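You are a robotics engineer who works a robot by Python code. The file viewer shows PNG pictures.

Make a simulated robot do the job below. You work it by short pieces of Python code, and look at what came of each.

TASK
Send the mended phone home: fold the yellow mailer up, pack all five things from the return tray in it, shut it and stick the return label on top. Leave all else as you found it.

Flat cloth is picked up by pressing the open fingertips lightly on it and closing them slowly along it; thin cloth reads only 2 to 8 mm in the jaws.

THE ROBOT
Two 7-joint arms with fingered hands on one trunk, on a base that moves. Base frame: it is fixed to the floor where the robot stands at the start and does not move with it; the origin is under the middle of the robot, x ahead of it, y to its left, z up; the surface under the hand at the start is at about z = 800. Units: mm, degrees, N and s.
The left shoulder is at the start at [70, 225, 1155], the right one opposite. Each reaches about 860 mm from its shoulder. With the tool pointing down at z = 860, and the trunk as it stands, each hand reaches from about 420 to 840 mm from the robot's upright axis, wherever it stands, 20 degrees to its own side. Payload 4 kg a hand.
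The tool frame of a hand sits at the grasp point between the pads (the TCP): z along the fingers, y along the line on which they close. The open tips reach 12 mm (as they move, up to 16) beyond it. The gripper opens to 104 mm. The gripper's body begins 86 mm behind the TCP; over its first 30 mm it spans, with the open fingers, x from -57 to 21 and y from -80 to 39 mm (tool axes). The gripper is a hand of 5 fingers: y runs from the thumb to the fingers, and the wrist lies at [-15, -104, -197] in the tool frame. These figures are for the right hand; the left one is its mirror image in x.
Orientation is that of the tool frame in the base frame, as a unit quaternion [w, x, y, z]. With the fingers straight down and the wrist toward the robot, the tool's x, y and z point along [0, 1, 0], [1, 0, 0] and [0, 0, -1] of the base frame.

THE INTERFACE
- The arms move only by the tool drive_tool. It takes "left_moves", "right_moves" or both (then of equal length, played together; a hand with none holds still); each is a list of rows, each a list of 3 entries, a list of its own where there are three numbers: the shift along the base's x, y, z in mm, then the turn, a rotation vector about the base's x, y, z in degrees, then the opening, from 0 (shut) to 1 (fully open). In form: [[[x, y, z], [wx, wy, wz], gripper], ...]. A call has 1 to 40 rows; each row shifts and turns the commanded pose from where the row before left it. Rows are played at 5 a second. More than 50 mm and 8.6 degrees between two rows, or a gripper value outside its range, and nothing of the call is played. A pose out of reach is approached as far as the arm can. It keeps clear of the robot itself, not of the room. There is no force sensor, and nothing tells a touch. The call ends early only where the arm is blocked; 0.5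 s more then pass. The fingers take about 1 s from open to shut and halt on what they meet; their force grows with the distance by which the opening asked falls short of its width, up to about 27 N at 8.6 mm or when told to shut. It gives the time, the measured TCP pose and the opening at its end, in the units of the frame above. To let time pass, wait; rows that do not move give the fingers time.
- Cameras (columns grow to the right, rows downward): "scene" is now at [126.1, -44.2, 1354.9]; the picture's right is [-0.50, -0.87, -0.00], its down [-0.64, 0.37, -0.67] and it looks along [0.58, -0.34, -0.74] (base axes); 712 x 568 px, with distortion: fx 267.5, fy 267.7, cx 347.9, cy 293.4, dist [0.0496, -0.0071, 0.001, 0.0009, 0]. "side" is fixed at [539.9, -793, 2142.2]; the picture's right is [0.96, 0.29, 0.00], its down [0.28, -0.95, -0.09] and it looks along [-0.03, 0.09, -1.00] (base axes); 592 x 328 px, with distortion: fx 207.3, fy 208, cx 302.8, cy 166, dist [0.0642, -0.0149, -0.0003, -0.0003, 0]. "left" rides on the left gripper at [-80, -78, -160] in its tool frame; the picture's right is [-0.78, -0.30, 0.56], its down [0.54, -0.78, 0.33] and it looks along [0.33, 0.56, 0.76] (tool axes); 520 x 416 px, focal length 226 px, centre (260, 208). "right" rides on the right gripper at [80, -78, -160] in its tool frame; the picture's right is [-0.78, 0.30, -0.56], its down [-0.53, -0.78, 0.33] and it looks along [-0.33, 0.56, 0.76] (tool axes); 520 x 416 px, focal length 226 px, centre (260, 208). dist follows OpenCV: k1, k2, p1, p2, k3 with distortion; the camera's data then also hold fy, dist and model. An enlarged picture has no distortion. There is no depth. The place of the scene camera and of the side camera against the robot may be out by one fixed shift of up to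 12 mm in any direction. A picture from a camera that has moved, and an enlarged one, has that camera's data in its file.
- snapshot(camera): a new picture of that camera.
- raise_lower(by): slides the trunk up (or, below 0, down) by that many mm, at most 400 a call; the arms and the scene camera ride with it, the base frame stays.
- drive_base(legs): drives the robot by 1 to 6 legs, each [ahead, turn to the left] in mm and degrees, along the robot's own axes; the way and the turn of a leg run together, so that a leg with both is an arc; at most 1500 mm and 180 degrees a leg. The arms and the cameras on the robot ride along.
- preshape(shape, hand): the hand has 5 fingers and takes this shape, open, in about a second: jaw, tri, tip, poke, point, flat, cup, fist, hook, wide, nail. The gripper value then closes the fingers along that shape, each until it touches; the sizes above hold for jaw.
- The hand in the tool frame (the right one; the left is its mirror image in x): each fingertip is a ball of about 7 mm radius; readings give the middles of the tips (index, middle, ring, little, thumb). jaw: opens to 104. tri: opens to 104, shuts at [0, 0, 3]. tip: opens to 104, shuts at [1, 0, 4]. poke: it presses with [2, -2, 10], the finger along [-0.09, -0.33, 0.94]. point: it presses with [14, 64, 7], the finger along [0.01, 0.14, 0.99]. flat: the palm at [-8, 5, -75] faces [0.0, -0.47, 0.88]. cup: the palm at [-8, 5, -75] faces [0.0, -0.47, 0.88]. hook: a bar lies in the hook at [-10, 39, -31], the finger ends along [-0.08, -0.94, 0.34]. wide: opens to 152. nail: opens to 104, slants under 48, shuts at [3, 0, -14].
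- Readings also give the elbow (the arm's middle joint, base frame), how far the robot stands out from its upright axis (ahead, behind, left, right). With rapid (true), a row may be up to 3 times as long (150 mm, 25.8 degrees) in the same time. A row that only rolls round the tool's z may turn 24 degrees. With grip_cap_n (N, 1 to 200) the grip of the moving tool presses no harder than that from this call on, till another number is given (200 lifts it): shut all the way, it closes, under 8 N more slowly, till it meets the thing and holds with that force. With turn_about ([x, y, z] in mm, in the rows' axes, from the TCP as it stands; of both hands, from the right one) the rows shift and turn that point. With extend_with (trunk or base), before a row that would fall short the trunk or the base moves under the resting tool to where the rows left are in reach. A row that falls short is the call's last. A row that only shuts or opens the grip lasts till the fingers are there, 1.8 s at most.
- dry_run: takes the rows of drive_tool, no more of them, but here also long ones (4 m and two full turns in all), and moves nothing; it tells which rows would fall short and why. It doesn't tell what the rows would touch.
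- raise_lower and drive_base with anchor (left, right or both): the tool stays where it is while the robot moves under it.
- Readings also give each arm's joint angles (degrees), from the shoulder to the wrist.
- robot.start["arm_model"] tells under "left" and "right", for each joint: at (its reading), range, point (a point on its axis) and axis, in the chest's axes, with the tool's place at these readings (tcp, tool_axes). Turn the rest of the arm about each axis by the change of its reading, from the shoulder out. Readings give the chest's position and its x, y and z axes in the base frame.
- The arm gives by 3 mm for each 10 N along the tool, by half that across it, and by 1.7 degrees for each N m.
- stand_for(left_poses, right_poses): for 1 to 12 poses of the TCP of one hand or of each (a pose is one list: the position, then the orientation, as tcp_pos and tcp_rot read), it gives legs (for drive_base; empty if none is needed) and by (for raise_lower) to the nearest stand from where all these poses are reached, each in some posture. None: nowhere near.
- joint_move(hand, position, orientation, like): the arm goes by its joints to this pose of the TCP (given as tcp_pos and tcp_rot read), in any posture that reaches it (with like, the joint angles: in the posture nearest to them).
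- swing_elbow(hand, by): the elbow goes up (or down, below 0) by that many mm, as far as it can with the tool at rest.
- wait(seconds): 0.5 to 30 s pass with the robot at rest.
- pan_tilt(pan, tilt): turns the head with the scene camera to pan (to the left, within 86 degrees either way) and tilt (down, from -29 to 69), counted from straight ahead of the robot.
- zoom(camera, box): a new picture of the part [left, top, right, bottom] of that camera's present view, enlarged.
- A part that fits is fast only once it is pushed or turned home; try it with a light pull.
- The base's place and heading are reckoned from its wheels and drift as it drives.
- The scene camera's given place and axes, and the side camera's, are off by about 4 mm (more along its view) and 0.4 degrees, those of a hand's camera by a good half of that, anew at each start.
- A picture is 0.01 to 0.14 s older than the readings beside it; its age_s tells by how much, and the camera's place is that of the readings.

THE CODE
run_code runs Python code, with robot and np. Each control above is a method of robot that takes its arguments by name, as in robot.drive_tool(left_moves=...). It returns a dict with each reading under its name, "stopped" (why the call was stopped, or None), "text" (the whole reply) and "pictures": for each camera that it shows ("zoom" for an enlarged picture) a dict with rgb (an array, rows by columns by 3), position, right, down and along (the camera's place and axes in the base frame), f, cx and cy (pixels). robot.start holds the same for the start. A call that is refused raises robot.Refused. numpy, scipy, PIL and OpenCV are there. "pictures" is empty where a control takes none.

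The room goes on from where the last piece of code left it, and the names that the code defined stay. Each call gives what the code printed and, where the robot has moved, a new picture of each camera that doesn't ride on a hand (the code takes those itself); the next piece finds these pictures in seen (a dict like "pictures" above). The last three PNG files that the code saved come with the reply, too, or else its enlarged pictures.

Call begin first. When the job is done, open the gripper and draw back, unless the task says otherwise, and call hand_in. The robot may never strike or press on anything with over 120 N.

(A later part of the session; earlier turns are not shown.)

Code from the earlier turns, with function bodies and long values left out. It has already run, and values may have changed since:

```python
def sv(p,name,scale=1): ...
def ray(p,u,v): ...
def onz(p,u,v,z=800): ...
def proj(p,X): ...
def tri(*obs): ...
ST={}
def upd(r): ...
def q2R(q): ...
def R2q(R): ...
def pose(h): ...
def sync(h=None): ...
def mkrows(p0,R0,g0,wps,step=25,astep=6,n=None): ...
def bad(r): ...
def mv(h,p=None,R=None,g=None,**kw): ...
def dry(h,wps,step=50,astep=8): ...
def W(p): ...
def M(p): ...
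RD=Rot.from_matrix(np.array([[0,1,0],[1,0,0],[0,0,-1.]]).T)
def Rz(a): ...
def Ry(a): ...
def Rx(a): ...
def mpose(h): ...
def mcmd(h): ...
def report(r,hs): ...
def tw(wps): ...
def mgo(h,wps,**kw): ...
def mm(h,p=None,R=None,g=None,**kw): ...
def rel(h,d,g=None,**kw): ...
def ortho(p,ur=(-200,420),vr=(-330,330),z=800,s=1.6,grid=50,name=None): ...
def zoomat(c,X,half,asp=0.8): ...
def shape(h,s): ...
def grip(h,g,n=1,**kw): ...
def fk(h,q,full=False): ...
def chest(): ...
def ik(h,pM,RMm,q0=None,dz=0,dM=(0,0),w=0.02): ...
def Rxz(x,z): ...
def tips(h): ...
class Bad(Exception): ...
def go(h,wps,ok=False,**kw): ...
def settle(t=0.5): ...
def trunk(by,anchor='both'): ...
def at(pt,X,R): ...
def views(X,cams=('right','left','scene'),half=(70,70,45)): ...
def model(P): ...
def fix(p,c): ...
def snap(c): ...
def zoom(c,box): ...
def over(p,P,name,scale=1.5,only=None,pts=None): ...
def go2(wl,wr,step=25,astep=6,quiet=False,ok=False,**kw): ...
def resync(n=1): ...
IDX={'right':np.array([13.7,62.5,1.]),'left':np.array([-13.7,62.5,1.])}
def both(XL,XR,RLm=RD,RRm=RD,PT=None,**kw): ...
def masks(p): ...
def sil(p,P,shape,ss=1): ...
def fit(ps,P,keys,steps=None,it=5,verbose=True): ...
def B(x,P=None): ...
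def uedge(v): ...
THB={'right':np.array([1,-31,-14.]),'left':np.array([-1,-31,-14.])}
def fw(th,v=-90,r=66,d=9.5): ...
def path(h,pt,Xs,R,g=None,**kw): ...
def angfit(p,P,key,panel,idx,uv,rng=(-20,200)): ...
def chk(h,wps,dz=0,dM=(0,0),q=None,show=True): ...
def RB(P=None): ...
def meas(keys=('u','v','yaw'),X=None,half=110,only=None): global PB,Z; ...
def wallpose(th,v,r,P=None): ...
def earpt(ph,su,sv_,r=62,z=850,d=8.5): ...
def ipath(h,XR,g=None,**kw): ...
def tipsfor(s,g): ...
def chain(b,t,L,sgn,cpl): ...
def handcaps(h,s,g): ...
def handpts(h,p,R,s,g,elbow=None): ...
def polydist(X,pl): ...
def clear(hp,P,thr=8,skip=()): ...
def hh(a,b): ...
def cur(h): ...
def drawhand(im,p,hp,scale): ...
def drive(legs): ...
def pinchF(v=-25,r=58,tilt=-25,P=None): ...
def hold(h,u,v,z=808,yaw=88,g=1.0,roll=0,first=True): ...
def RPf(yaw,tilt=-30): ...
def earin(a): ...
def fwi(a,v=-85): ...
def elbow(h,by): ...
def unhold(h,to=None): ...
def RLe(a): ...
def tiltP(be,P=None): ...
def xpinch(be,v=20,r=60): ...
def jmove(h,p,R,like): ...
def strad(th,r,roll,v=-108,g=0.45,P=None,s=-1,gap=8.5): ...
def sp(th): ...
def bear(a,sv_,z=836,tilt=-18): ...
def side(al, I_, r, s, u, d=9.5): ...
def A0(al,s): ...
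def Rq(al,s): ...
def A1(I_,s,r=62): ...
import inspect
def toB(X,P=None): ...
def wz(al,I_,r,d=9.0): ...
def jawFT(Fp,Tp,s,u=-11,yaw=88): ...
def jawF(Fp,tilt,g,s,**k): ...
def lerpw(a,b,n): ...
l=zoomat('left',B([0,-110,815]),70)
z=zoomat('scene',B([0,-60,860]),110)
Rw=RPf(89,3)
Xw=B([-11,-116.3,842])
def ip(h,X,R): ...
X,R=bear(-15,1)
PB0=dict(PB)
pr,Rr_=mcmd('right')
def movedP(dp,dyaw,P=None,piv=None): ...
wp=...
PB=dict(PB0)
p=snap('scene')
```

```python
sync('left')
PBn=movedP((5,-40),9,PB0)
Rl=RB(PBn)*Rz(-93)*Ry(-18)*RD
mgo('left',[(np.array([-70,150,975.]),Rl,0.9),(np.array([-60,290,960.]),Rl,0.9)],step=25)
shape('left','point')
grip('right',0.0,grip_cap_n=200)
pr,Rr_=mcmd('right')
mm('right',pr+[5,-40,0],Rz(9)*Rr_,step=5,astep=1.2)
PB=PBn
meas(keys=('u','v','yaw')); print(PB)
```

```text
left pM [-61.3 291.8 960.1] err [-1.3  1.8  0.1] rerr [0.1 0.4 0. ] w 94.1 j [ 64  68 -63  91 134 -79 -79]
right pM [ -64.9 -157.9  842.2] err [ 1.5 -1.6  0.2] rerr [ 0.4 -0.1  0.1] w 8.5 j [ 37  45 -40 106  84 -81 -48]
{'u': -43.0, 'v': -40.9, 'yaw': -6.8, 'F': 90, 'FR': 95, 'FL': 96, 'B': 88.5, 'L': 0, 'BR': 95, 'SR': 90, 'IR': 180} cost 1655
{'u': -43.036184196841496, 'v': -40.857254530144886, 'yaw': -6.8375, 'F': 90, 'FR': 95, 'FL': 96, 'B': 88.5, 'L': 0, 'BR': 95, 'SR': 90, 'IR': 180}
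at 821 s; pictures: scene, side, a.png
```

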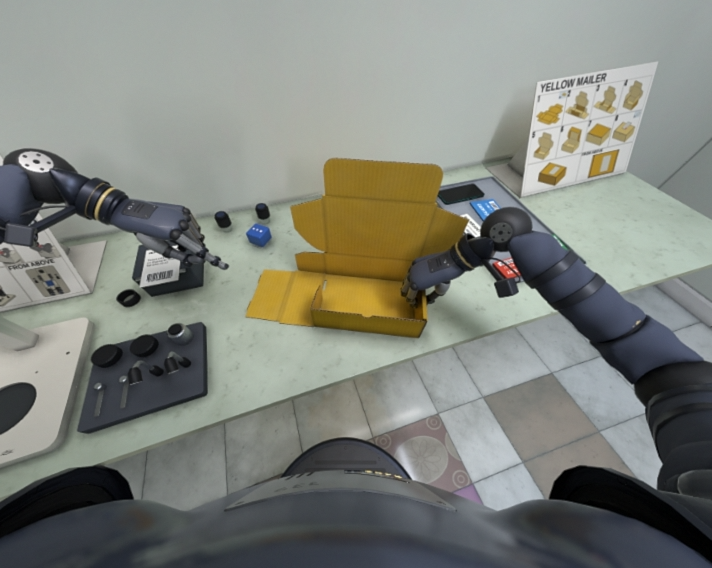

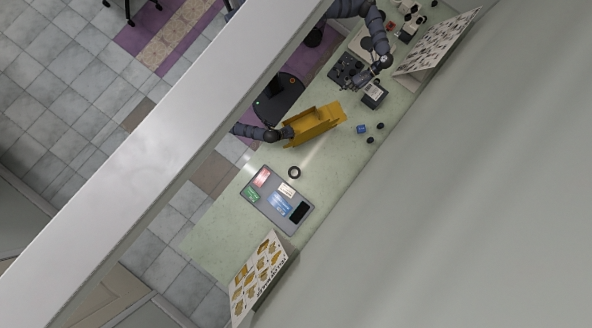

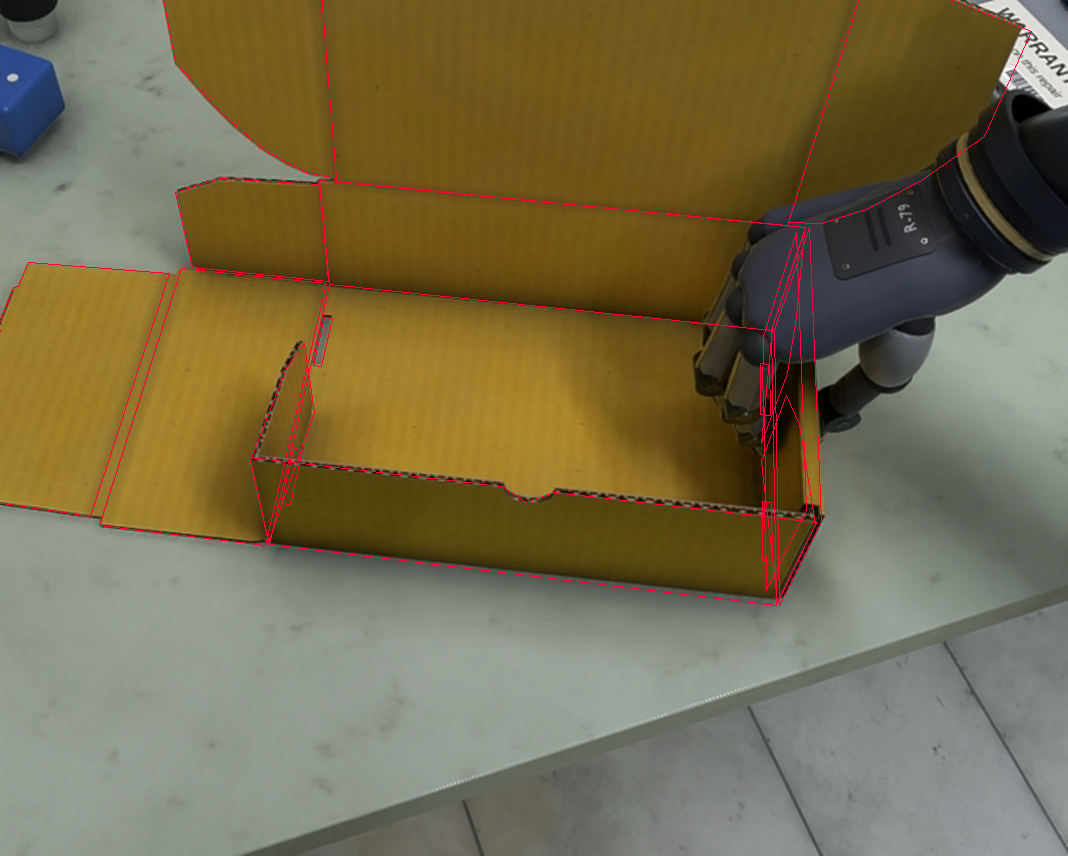

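```python
pr,Rr_=mcmd('right')
PB=movedP((0,0),4,PB)
mm('right',pr+[0,0,-1.5],Rz(4)*Rr_,step=5,astep=1.0)
meas(keys=('u','v','yaw'))
wp=[ip('left',*bear(a,1)) for a in [-15,20,60,119]]
e=chk('left',wp)
X,R=bear(-15,1)
print(X)
if e<1:
    ipath('left',[(X+RB().apply([-40,95,95]),R),(X+RB().apply([0,60,55]),R),(X+RB().apply([0,40,5]),R),(X,R)],step=20)
l=snap('left'); over(l,PB,'l.png',1.5)
z=zoomat('scene',B([40,150,850]),110); over(z,PB,'z.png',1.2)
```

```text
right pM [ -64.6 -158.1  841.9] err [ 1.8 -1.7  1.4] rerr [ 0.2 -0.3 -0. ] w 8.2 j [ 38  44 -40 104  85 -83 -52]
{'u': -39.7, 'v': -41.0, 'yaw': -5.8, 'F': 90, 'FR': 95, 'FL': 96, 'B': 88.5, 'L': 0, 'BR': 95, 'SR': 90, 'IR': 180} cost 1584
left [104. 181. 818.] [  70   18  -71   21  126  -88 -106] 0.1 elbow [-156.  322. 1054.] wrist [144. 337. 973.]
left [ 66. 189. 818.] [ 64  33 -71  49 127 -79 -96] 0.0 elbow [-196.  398. 1039.] wrist [103. 345. 973.]
left [ 27. 168. 821.] [ 60  40 -71  68 126 -69 -87] 0.0 elbow [-226.  435. 1035.] wrist [ 58. 326. 976.]
left [  2. 115. 826.] [ 58  46 -75  88 117 -46 -65] 0.0 elbow [-250.  460. 1035.] wrist [ -5. 276. 981.]
[ 81.57 123.97 836.  ]
left pM [108.1 243.7 874.3] err [ 3.8 62.8 56.7] rerr [ 0.1 -0.1 -0.4] w 0.0 j [  78   16  -70    4  124 -102 -112]
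STOP None ['left hand out of reach, approached as far as the arm can: row 12 (row 12: joint 4 at its end (1 is at the shoulder); short by 4.0 mm and 0.0 degrees)']
Traceback (most recent call last):
  File "code105", line 10, in <module>
    ipath('left',[(X+RB().apply([-40,95,95]),R),(X+RB().apply([0,60,55]),R),(X+RB().apply([0,40,5]),R),(X,R)],step=20)
    ~~~~~^^^^^^^^^^^^^^^^^^^^^^^^^^^^^^^^^^^^^^^^^^^^^^^^^^^^^^^^^^^^^^^^^^^^^^^^^^^^^^^^^^^^^^^^^^^^^^^^^^^^^^^^^^^^^
  File "code39", line 7, in ipath
    def ipath(h,XR,g=None,**kw): return mgo(h,[(at(IDX[h],X,R),R,g) for X,R in XR],**kw)
                                        ~~~^^^^^^^^^^^^^^^^^^^^^^^^^^^^^^^^^^^^^^^^^^^^^
  File "code8", line 22, in mgo
    def mgo(h,wps,**kw): return go(h,tw(wps),**kw)
                                ~~^^^^^^^^^^^^^^^^
  File "code14", line 6, in go
    if bad(r) and not ok: raise Bad()
                          ^^^^^^^^^^^
Bad
at 825 s; pictures: scene, side, a.png
```

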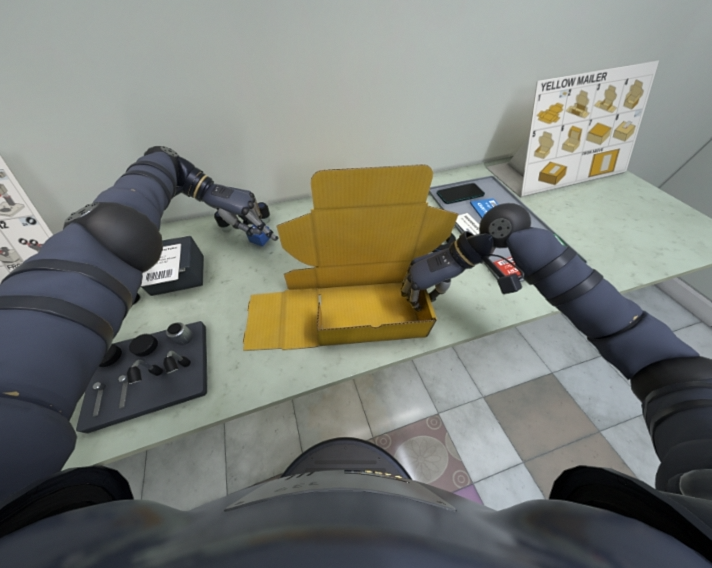

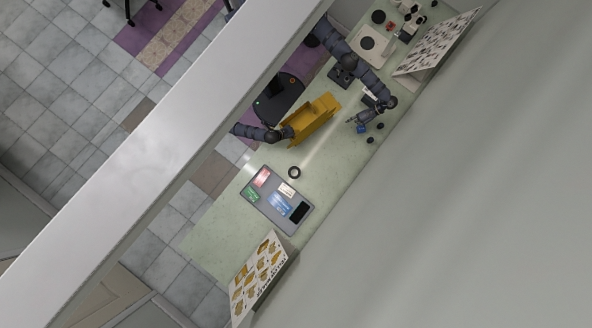

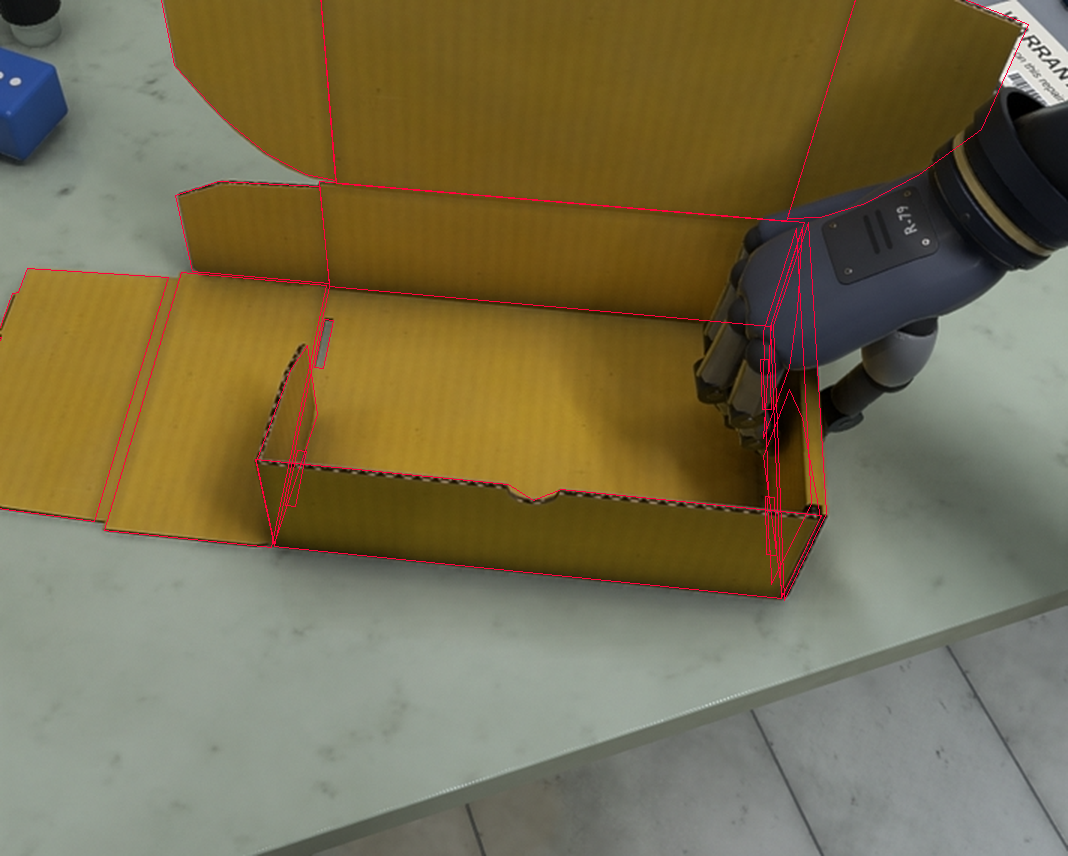

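```python
upd(robot.wait(seconds=0.5))
print(mpose('right')[0],mcmd('right')[0],ST['right_width'],M(ST['chest position']))
PB=movedP((0,0),12,PB)
meas(keys=('u','v','yaw'))
print(toB(tips('right')).round(0), toB(tips('left')).round(0))
l=snap('left'); over(l,PB,'l.png',1.5)
```

```text
[ -65.67 -157.58  842.7 ] [ -66.38 -156.37  840.5 ] 7.7 [-525.53    7.44 1156.2 ]
{'u': -60.7, 'v': -40.2, 'yaw': 4.7, 'F': 90, 'FR': 95, 'FL': 96, 'B': 88.5, 'L': 0, 'BR': 95, 'SR': 90, 'IR': 180} cost 1812
[[ -19. -106.  839.]
 [  -4. -106.  840.]
 [  13. -105.  841.]
 [  29. -106.  854.]
 [ -13. -125.  842.]] [[165. 217. 890.]
 [207. 290. 927.]
 [222. 291. 930.]
 [234. 289. 935.]
 [170. 252. 910.]]
at 826 s; pictures: scene, side, a.png, l.png
```

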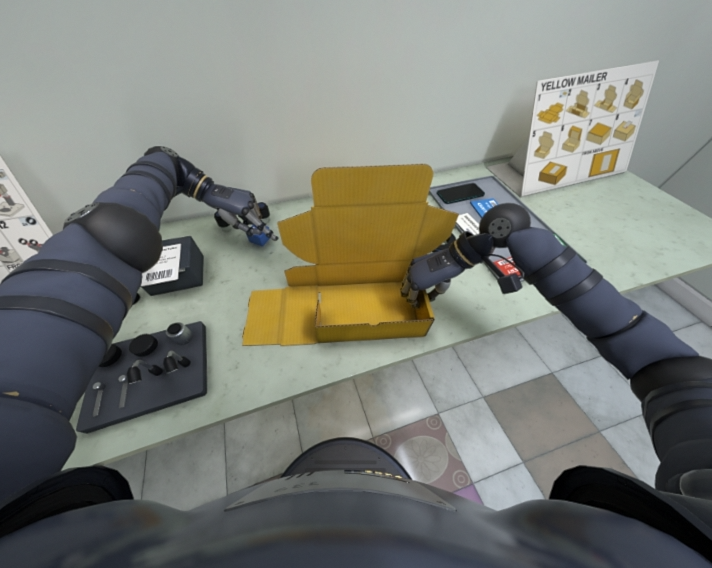

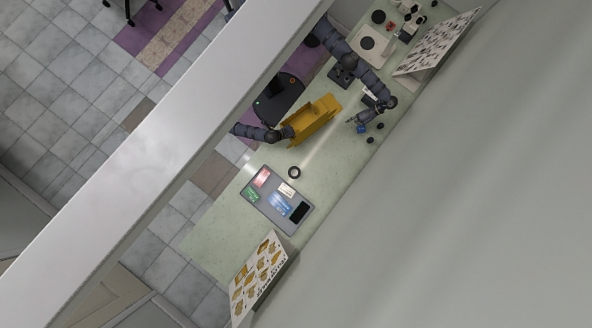

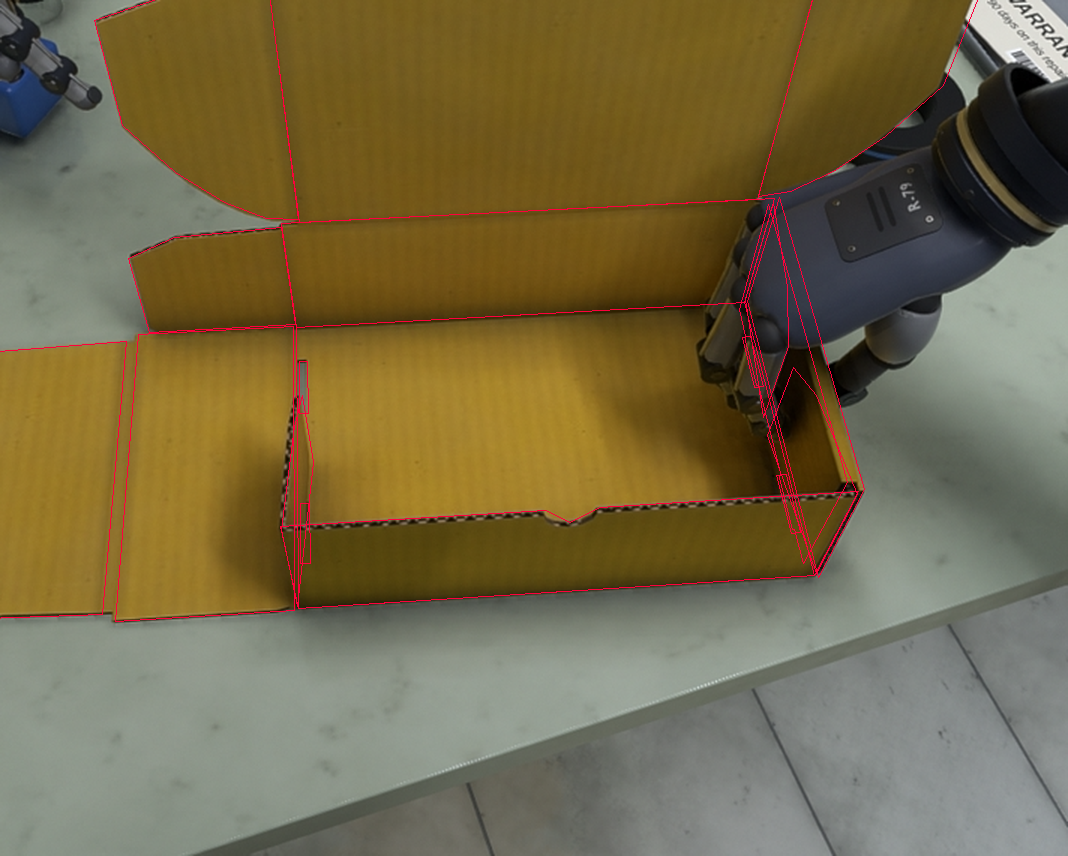

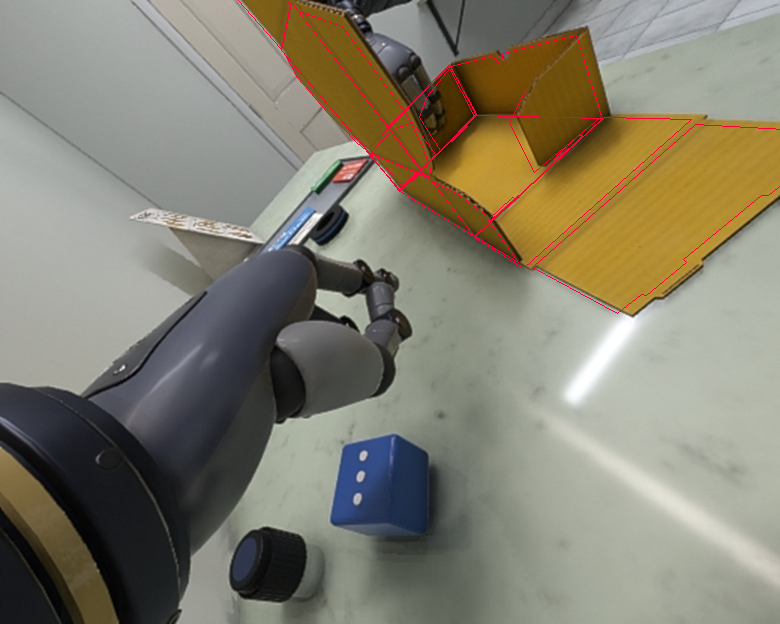

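```python
sync('left')
X,R=bear(-15,1)
ipath('left',[(X+RB().apply([25,30,15]),R),(X,R)],step=15)
ipath('left',[bear(a,1) for a in range(-10,61,10)],step=5,astep=2)
P=dict(PB,BL=60)
l=snap('left'); over(l,P,'l.png',1.5)
z=zoomat('scene',B([20,40,850]),120); over(z,P,'z.png',1.2)
```

```text
left pM [ 41.4 205.5 819. ] err [1.  1.3 1.4] rerr [0.3 0.2 0.5] w 0.0 j [ 56  43 -64  67 122 -68 -84]
left pM [-34.1 178.4 821.3] err [-0.8  0.7  0.5] rerr [0.3 0.3 0.4] w 95.8 j [ 50  54 -65  92 119 -54 -72]
at 833 s; pictures: scene, side, l.png, z.png
```

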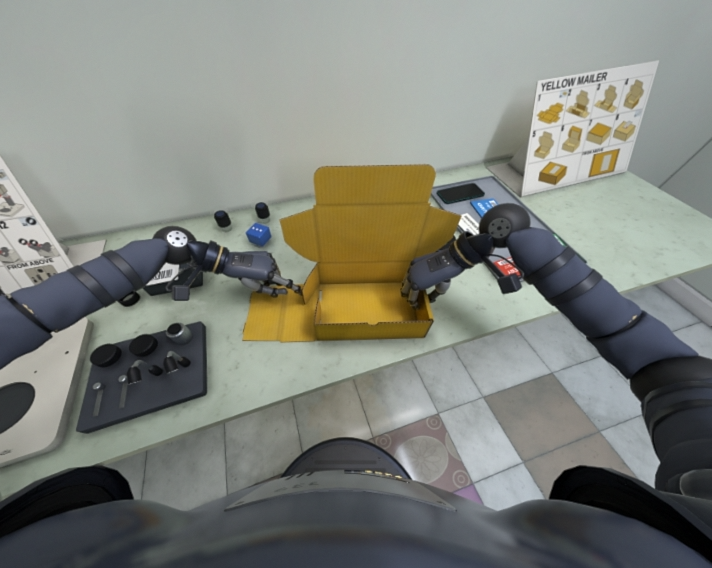

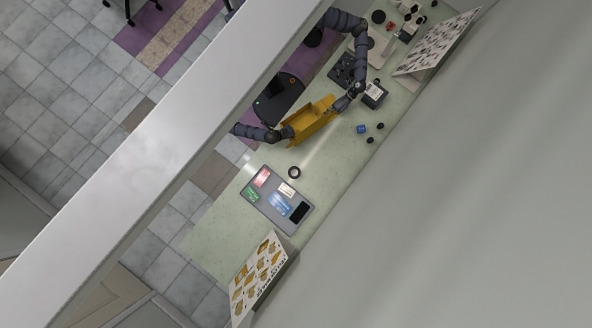

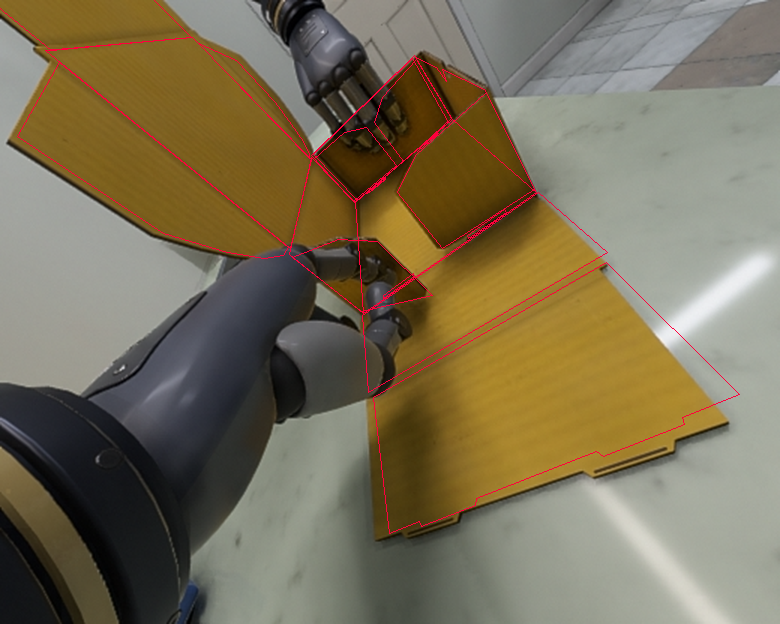

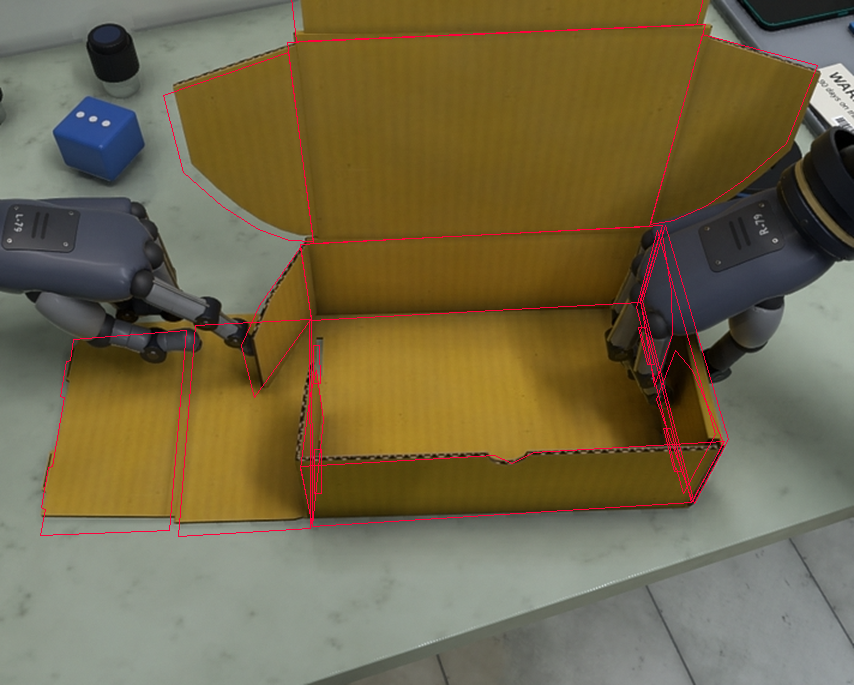

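```python
ipath('left',[bear(a,1) for a in [70,80,90,100,110,119]],step=5,astep=2)
P=dict(PB,BL=119)
l=snap('left'); over(l,P,'l.png',1.5)
z=zoomat('scene',B([20,40,850]),120); over(z,P,'z.png',1.2)
upd(robot.wait(seconds=24))
```

```text
left pM [-49.6 120.7 825.7] err [-1.1 -0.   0.1] rerr [0.1 0.2 0.3] w 0.2 j [ 52  56 -74 107  99 -33 -42]
at 861 s; pictures: scene, side, l.png, z.png
```

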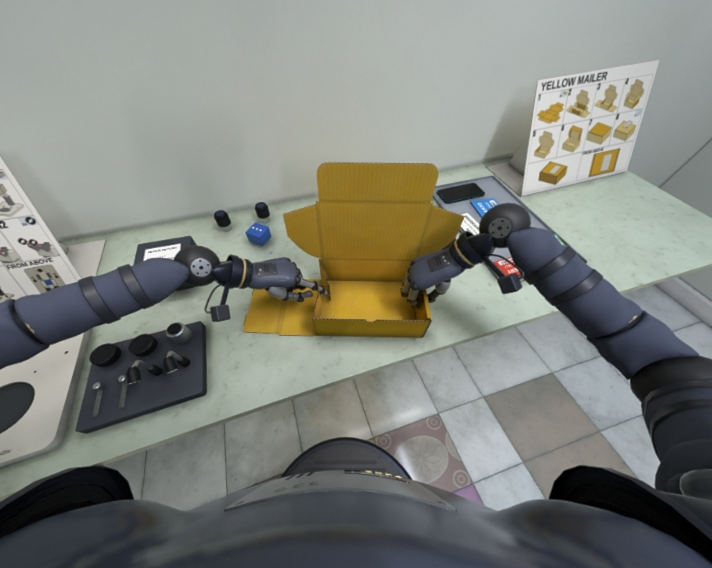

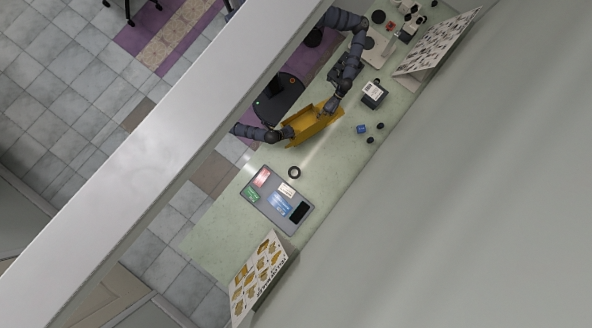

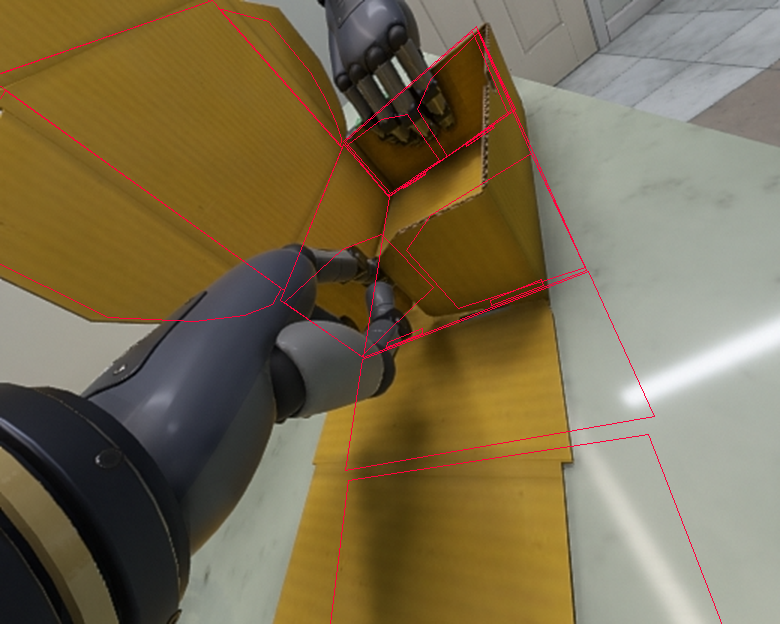

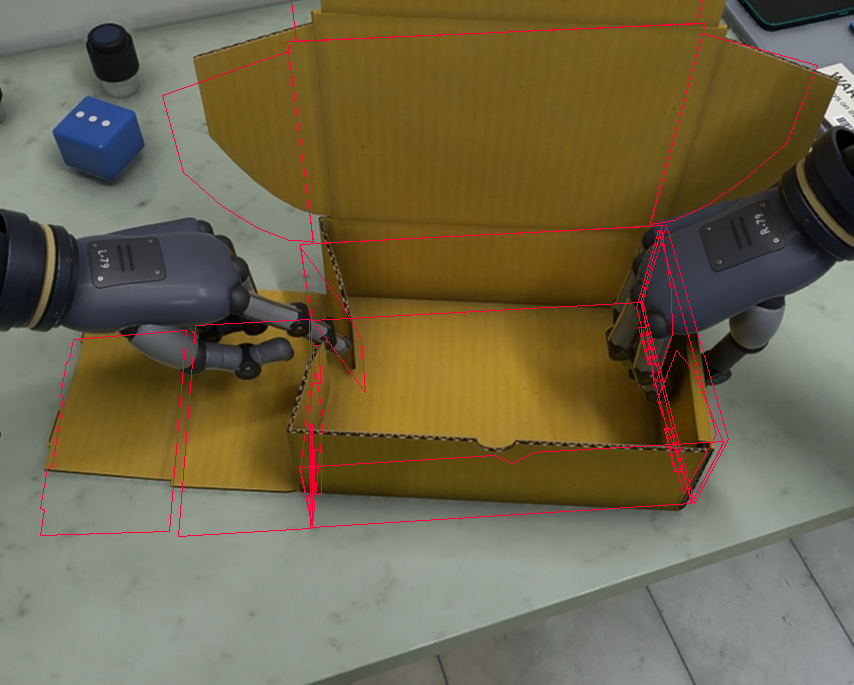

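```python
X,R=bear(119,1)
ipath('left',[(X+RB().apply([0,25,3]),R),(X+RB().apply([0,60,15]),R),(X+RB().apply([-20,130,80]),R)],step=10)
PB['BL']=93
PB=movedP((0,0),-3,PB)
Z=zoomat('scene',B([0,40,850]),125); l=snap('left')
PB=fit([Z,l],dict(PB,roll=1,z=2,pitch=0),['u','v','yaw','roll','z','pitch'])
over(Z,PB,'z.png',1.4); over(l,PB,'l.png',1.5)
```

```text
left pM [-79.6 250.  905.2] err [-0.7  1.4 -0.4] rerr [0.1 0.2 0.3] w 0.2 j [ 50  77 -62 112 124 -45 -61]
{'u': -52.6, 'v': -38.7, 'yaw': 0.2, 'F': 90, 'FR': 95, 'FL': 96, 'B': 88.5, 'L': 0, 'BR': 95, 'SR': 90, 'IR': 180, 'BL': 93, 'roll': 1, 'z': 0.0, 'pitch': 0.1} cost 3582
at 865 s; pictures: scene, side, z.png, l.png
```

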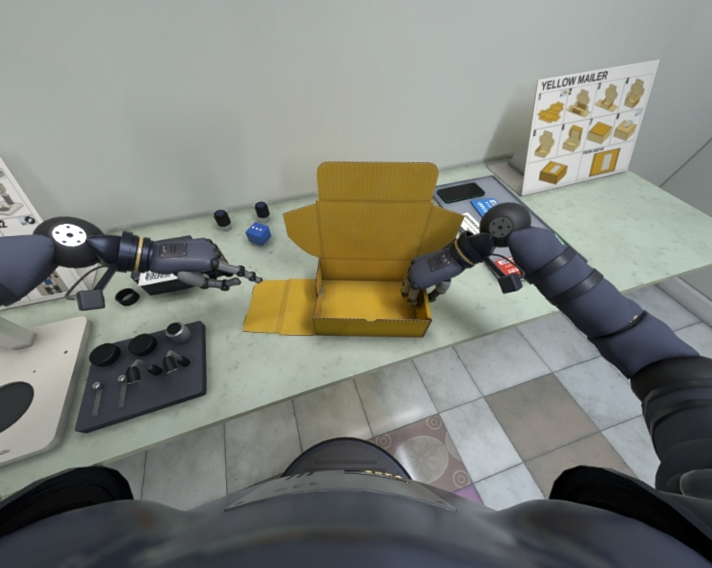

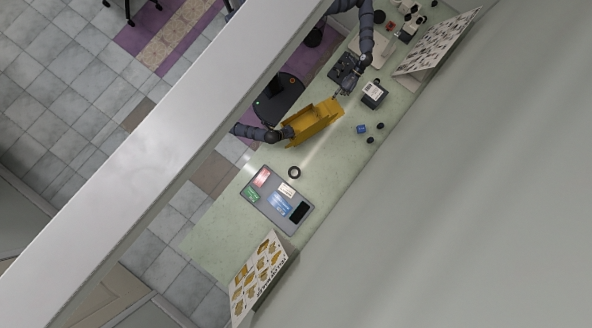

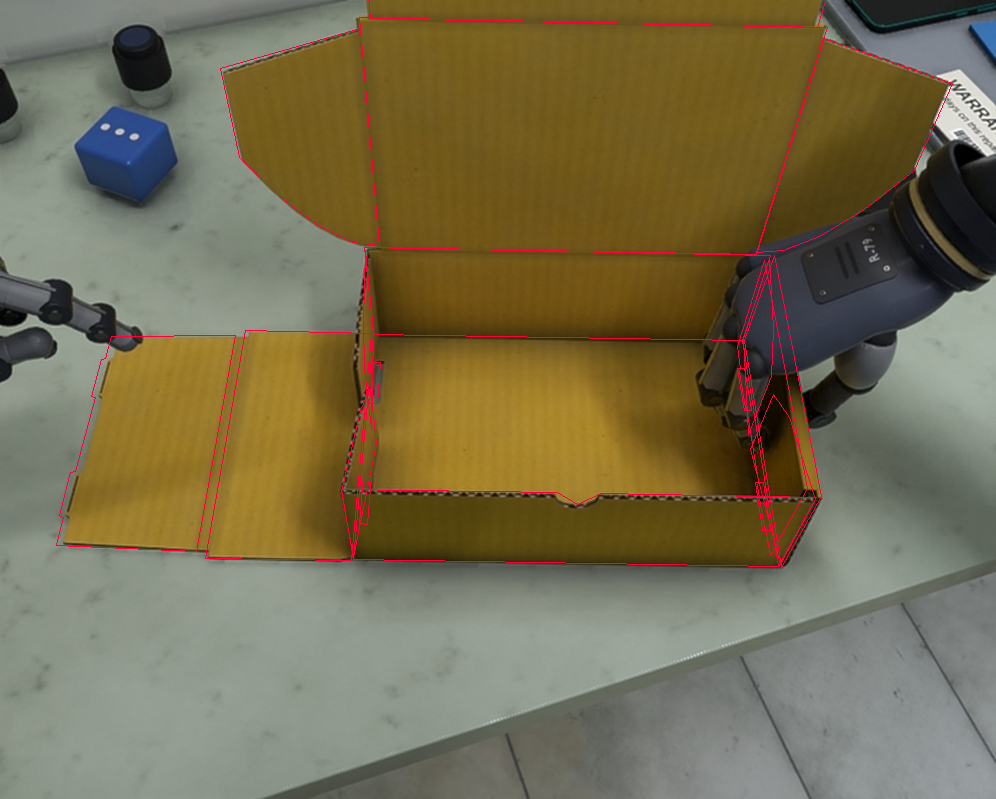

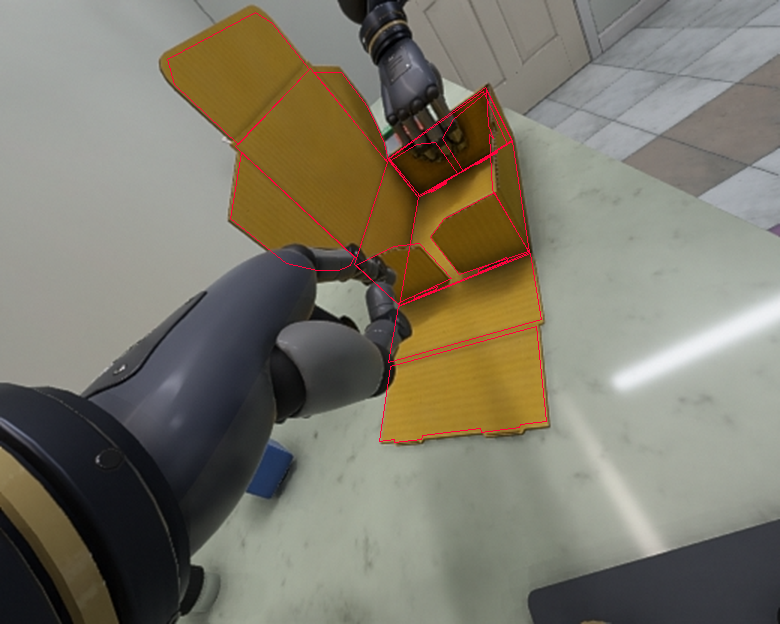

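```python
PB.update(roll=0,z=0,pitch=0)
X,R=bear(80,1)
ipath('left',[(X+RB().apply([0,50,15]),R),(X,R)],step=15)
ipath('left',[bear(a,1) for a in [90,100,110,120,127]],step=5,astep=2)
z=zoomat('scene',B([20,40,850]),120); over(z,dict(PB,BL=127),'z1.png',1.2)
upd(robot.wait(seconds=20))
X,R=bear(120,1)
ipath('left',[(X+RB().apply([0,25,3]),R),(X+RB().apply([0,60,15]),R),(X+RB().apply([-20,130,80]),R)],step=10)
Z=zoomat('scene',B([0,40,850]),125); l=snap('left')
PB=fit([Z,l],dict(PB,roll=1,z=2,pitch=0),['u','v','yaw','roll','z','pitch'])
z=zoomat('scene',B([0,118,850]),60);over(z,None,'z.png',1.2); over(l,PB,'l.png',1.5)
```

```text
left pM [-20.4 159.4 825.3] err [-0.2  1.1  1.3] rerr [0.2 0.4 0.5] w 0.2 j [ 53  51 -68  90 118 -53 -70]
left pM [-25.9 114.9 824.6] err [-1.2  1.3 -1. ] rerr [-0.2  0.3  0.5] w 96.0 j [ 54  51 -74  99 108 -38 -52]
left pM [-49.9 250.4 907. ] err [-1.9  0.6  1.4] rerr [-0.2  0.3  0.5] w 0.0 j [ 54  71 -62 103 126 -53 -66]
{'u': -55.6, 'v': -40.4, 'yaw': -0.1, 'F': 90, 'FR': 95, 'FL': 96, 'B': 88.5, 'L': 0, 'BR': 95, 'SR': 90, 'IR': 180, 'BL': 93, 'roll': -0.2, 'z': -0.5, 'pitch': 0} cost 3218
at 894 s; pictures: scene, side, z1.png, z.png, l.png
```

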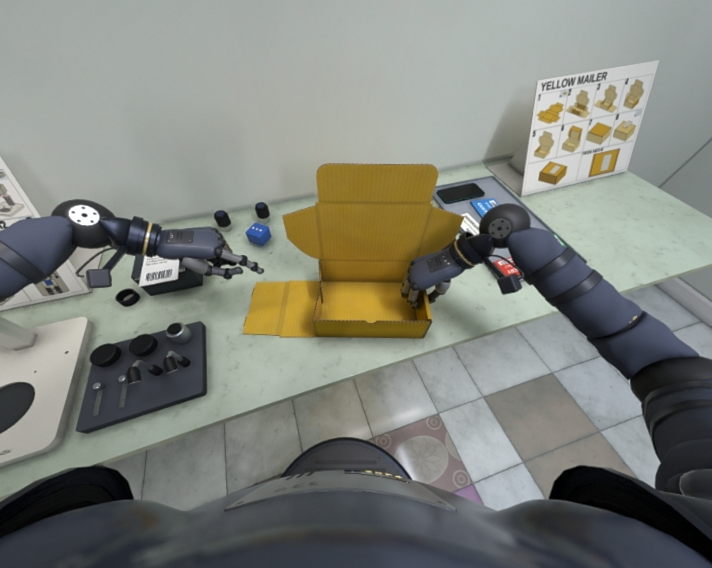

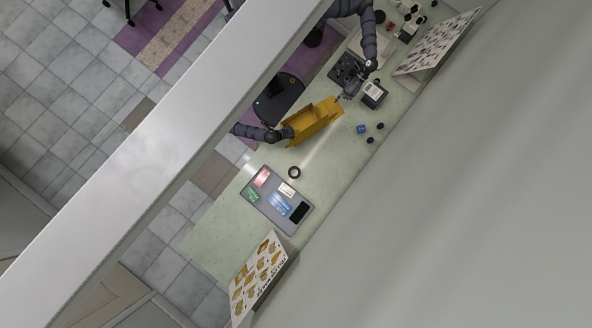

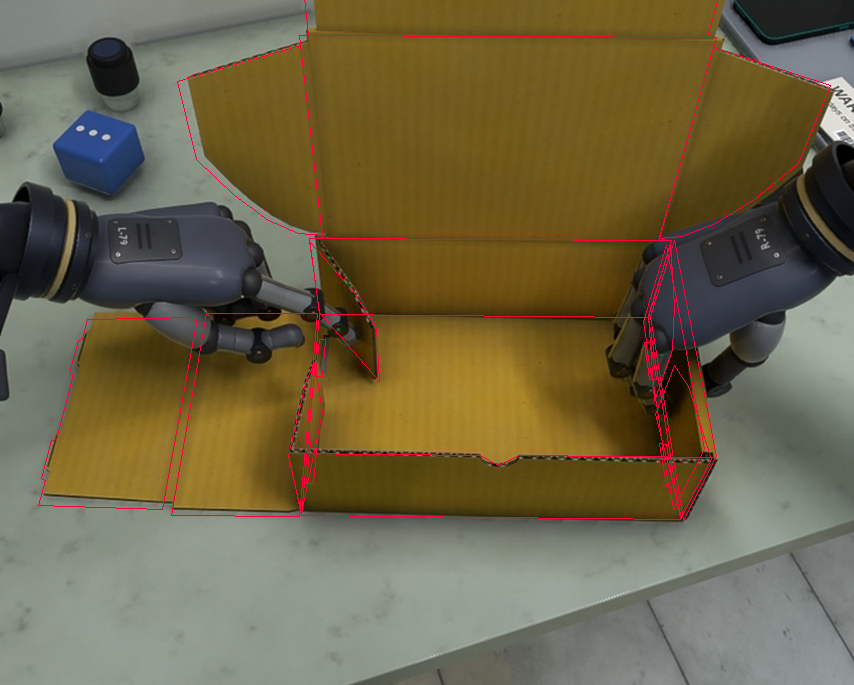

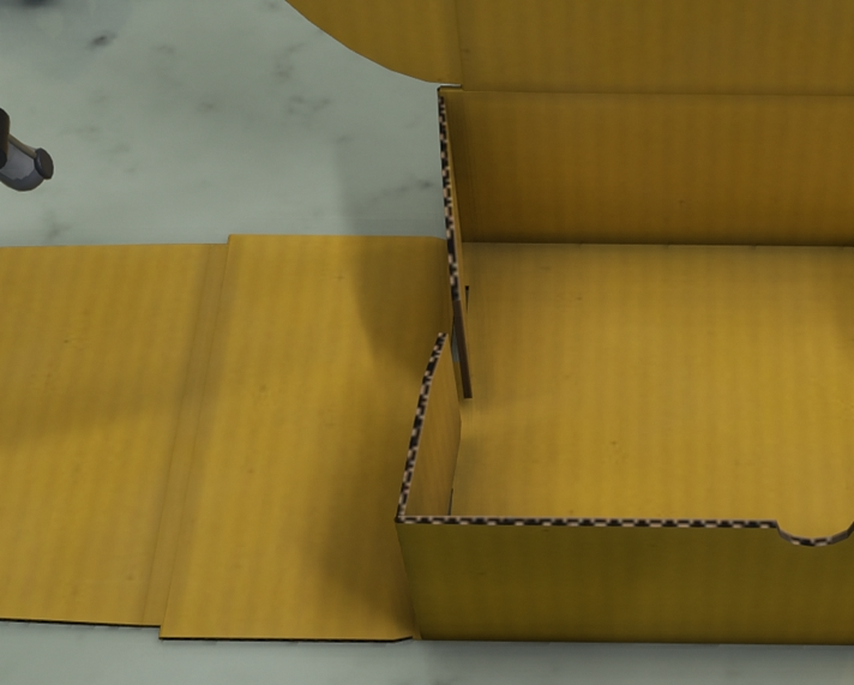

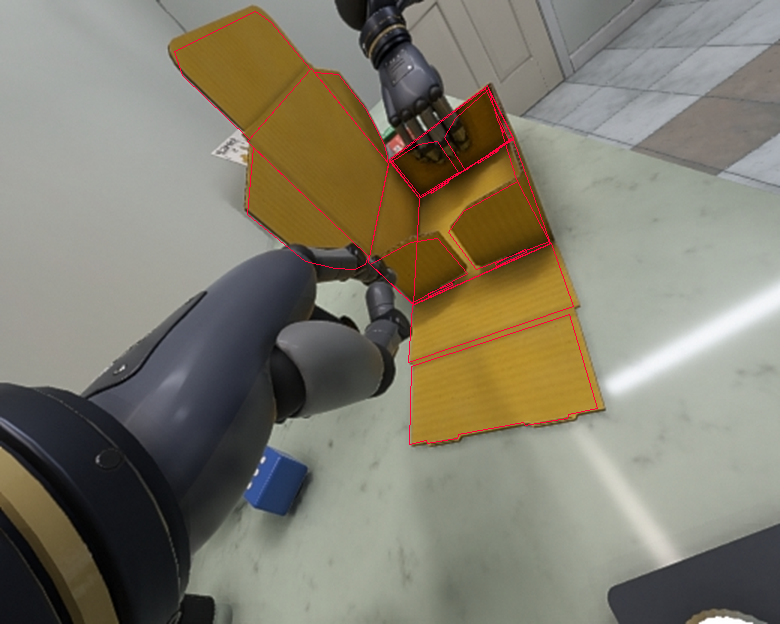

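```python
PB.update(roll=0,z=0,pitch=0,BL=97)
mm('left',mcmd('left')[0]+[0,20,50],step=20)
shape('left','nail'); grip('left',0.45,n=3)
print(np.array(ST['left_fingertips']).round(0).tolist())
wp=[A0(a,1) for a in (8,12,30,45,60,75,89)]+[A1(i,1) for i in (30,50,66)]
chk('left',wp)
for a,w in zip((8,12,30,45,60,75,89),wp):
    hp=handpts('left',w[0],w[1],'nail',0.45); X,Rr,N=hp; m=X[:,1]+Rr>275
    print(a,clear(hp,dict(PB,SL=a,IL=0.3*a),8),'min z over tray',(X[m,2]-Rr[m]).min().round() if m.any() else None)
print(side(0,0,66,1,-62),side(8,2.4,66,1,-62))
```

```text
left pM [-48.9 269.5 954.9] err [-0.8 -0.3 -0.7] rerr [-0.2  0.3  0.5] w 0.0 j [ 57  73 -59 102 128 -59 -62]
[[-1.0, 30.0, -13.0], [10.0, -4.0, -47.0], [24.0, -7.0, -55.0], [36.0, -7.0, -62.0], [-1.0, -31.0, -13.0]]
left [-100.  201.  819.] [ 22  72 -54 114 139 -21 -87] 0.0 elbow [-408.  546. 1054.] wrist [-175.  375.  938.]
left [-101.  199.  831.] [ 24  73 -55 115 138 -22 -84] 0.0 elbow [-406.  547. 1060.] wrist [-172.  375.  950.]
left [-93. 178. 882.] [ 36  70 -56 113 132 -37 -75] 0.0 elbow [-376.  541. 1059.] wrist [-126.  365. 1001.]
left [-86. 148. 917.] [ 46  63 -57 109 130 -49 -70] 0.0 elbow [-336.  524. 1050.] wrist [ -87.  338. 1036.]
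left [-86. 110. 942.] [ 51  60 -60 113 124 -46 -60] 0.0 elbow [-313.  513. 1050.] wrist [ -87.  300. 1061.]
left [-86.  67. 952.] [ 59  54 -65 115 112 -44 -45] 0.0 elbow [-276.  492. 1054.] wrist [ -87.  248. 1084.]
left [-87.  25. 949.] [ 64  46 -70 115 101 -44 -32] 0.0 elbow [-241.  464. 1056.] wrist [ -86.  197. 1092.]
left [-87.  21. 944.] [ 64  46 -71 114 100 -43 -31] 0.0 elbow [-238.  461. 1054.] wrist [ -86.  192. 1088.]
left [-87.   1. 932.] [ 64  42 -73 113  96 -42 -28] 0.0 elbow [-226.  446. 1050.] wrist [ -86.  170. 1079.]
left [-87. -11. 917.] [ 64  40 -75 112  93 -42 -26] 0.0 elbow [-219.  435. 1044.] wrist [ -86.  156. 1067.]
8 [(0, 'table', 'thumbP'), (1, 'table', 'thumb'), (2, 'IL', 'thumb'), (4, 'IL', 'thumbP')] min z over tray 841.0
12 [(2, 'IL', 'thumb'), (6, 'IL', 'thumbP')] min z over tray 853.0
30 [(2, 'IL', 'thumb')] min z over tray 939.0
45 [(1, 'IL', 'thumb')] min z over tray 974.0
60 [(1, 'IL', 'thumb')] min z over tray 999.0
75 [(1, 'IL', 'thumb')] min z over tray 1041.0
89 [(0, 'IL', 'thumb')] min z over tray None
[-117.09  231.    791.5 ] [-117.09  230.77  815.66]
at 897 s; pictures: scene, side
```

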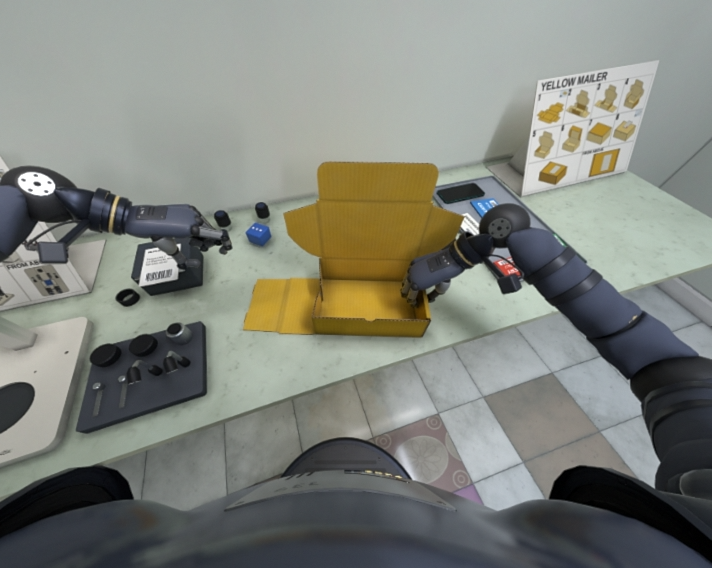

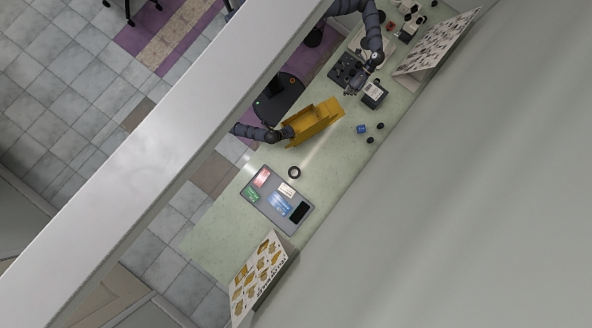

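```python
pr0,Rr0=mcmd('right'); piv=B([0,-120,800])
def rollR(th):
    Q=RB()*Rx(th)*RB().inv(); return (piv+Q.apply(pr0-piv)+[0,0,th*0.2],Q*Rr0,0.0)
mgo('right',[rollR(t) for t in (2,4,6)],step=3,astep=1)
upd(robot.wait(seconds=0.5))
Z=zoomat('scene',B([0,60,850]),135); l=snap('left')
P=fit([Z,l],dict(PB,roll=6,z=12,pitch=0,SL=0),['u','v','yaw','roll','z','pitch','SL'])
over(Z,P,'z.png',1.4); over(l,P,'l.png',1.5)
print(model(P)['IL'][[1,10]].round())
```

```text
right pM [ -65.5 -162.1  841. ] err [ 0.9 -1.5 -0.9] rerr [-0.2  0.1  0.2] w 7.6 j [ 36  46 -37 102  90 -81 -57]
{'u': -45.1, 'v': -44.4, 'yaw': -1.4, 'F': 90, 'FR': 95, 'FL': 96, 'B': 88.5, 'L': 0, 'BR': 95, 'SR': 90, 'IR': 180, 'BL': 97, 'roll': 0.8, 'z': -2.0, 'pitch': 0.0, 'SL': -1.0} cost 2778
[[  35.  237.  801.]
 [-112.  241.  801.]]
at 899 s; pictures: scene, side, z.png, l.png
```

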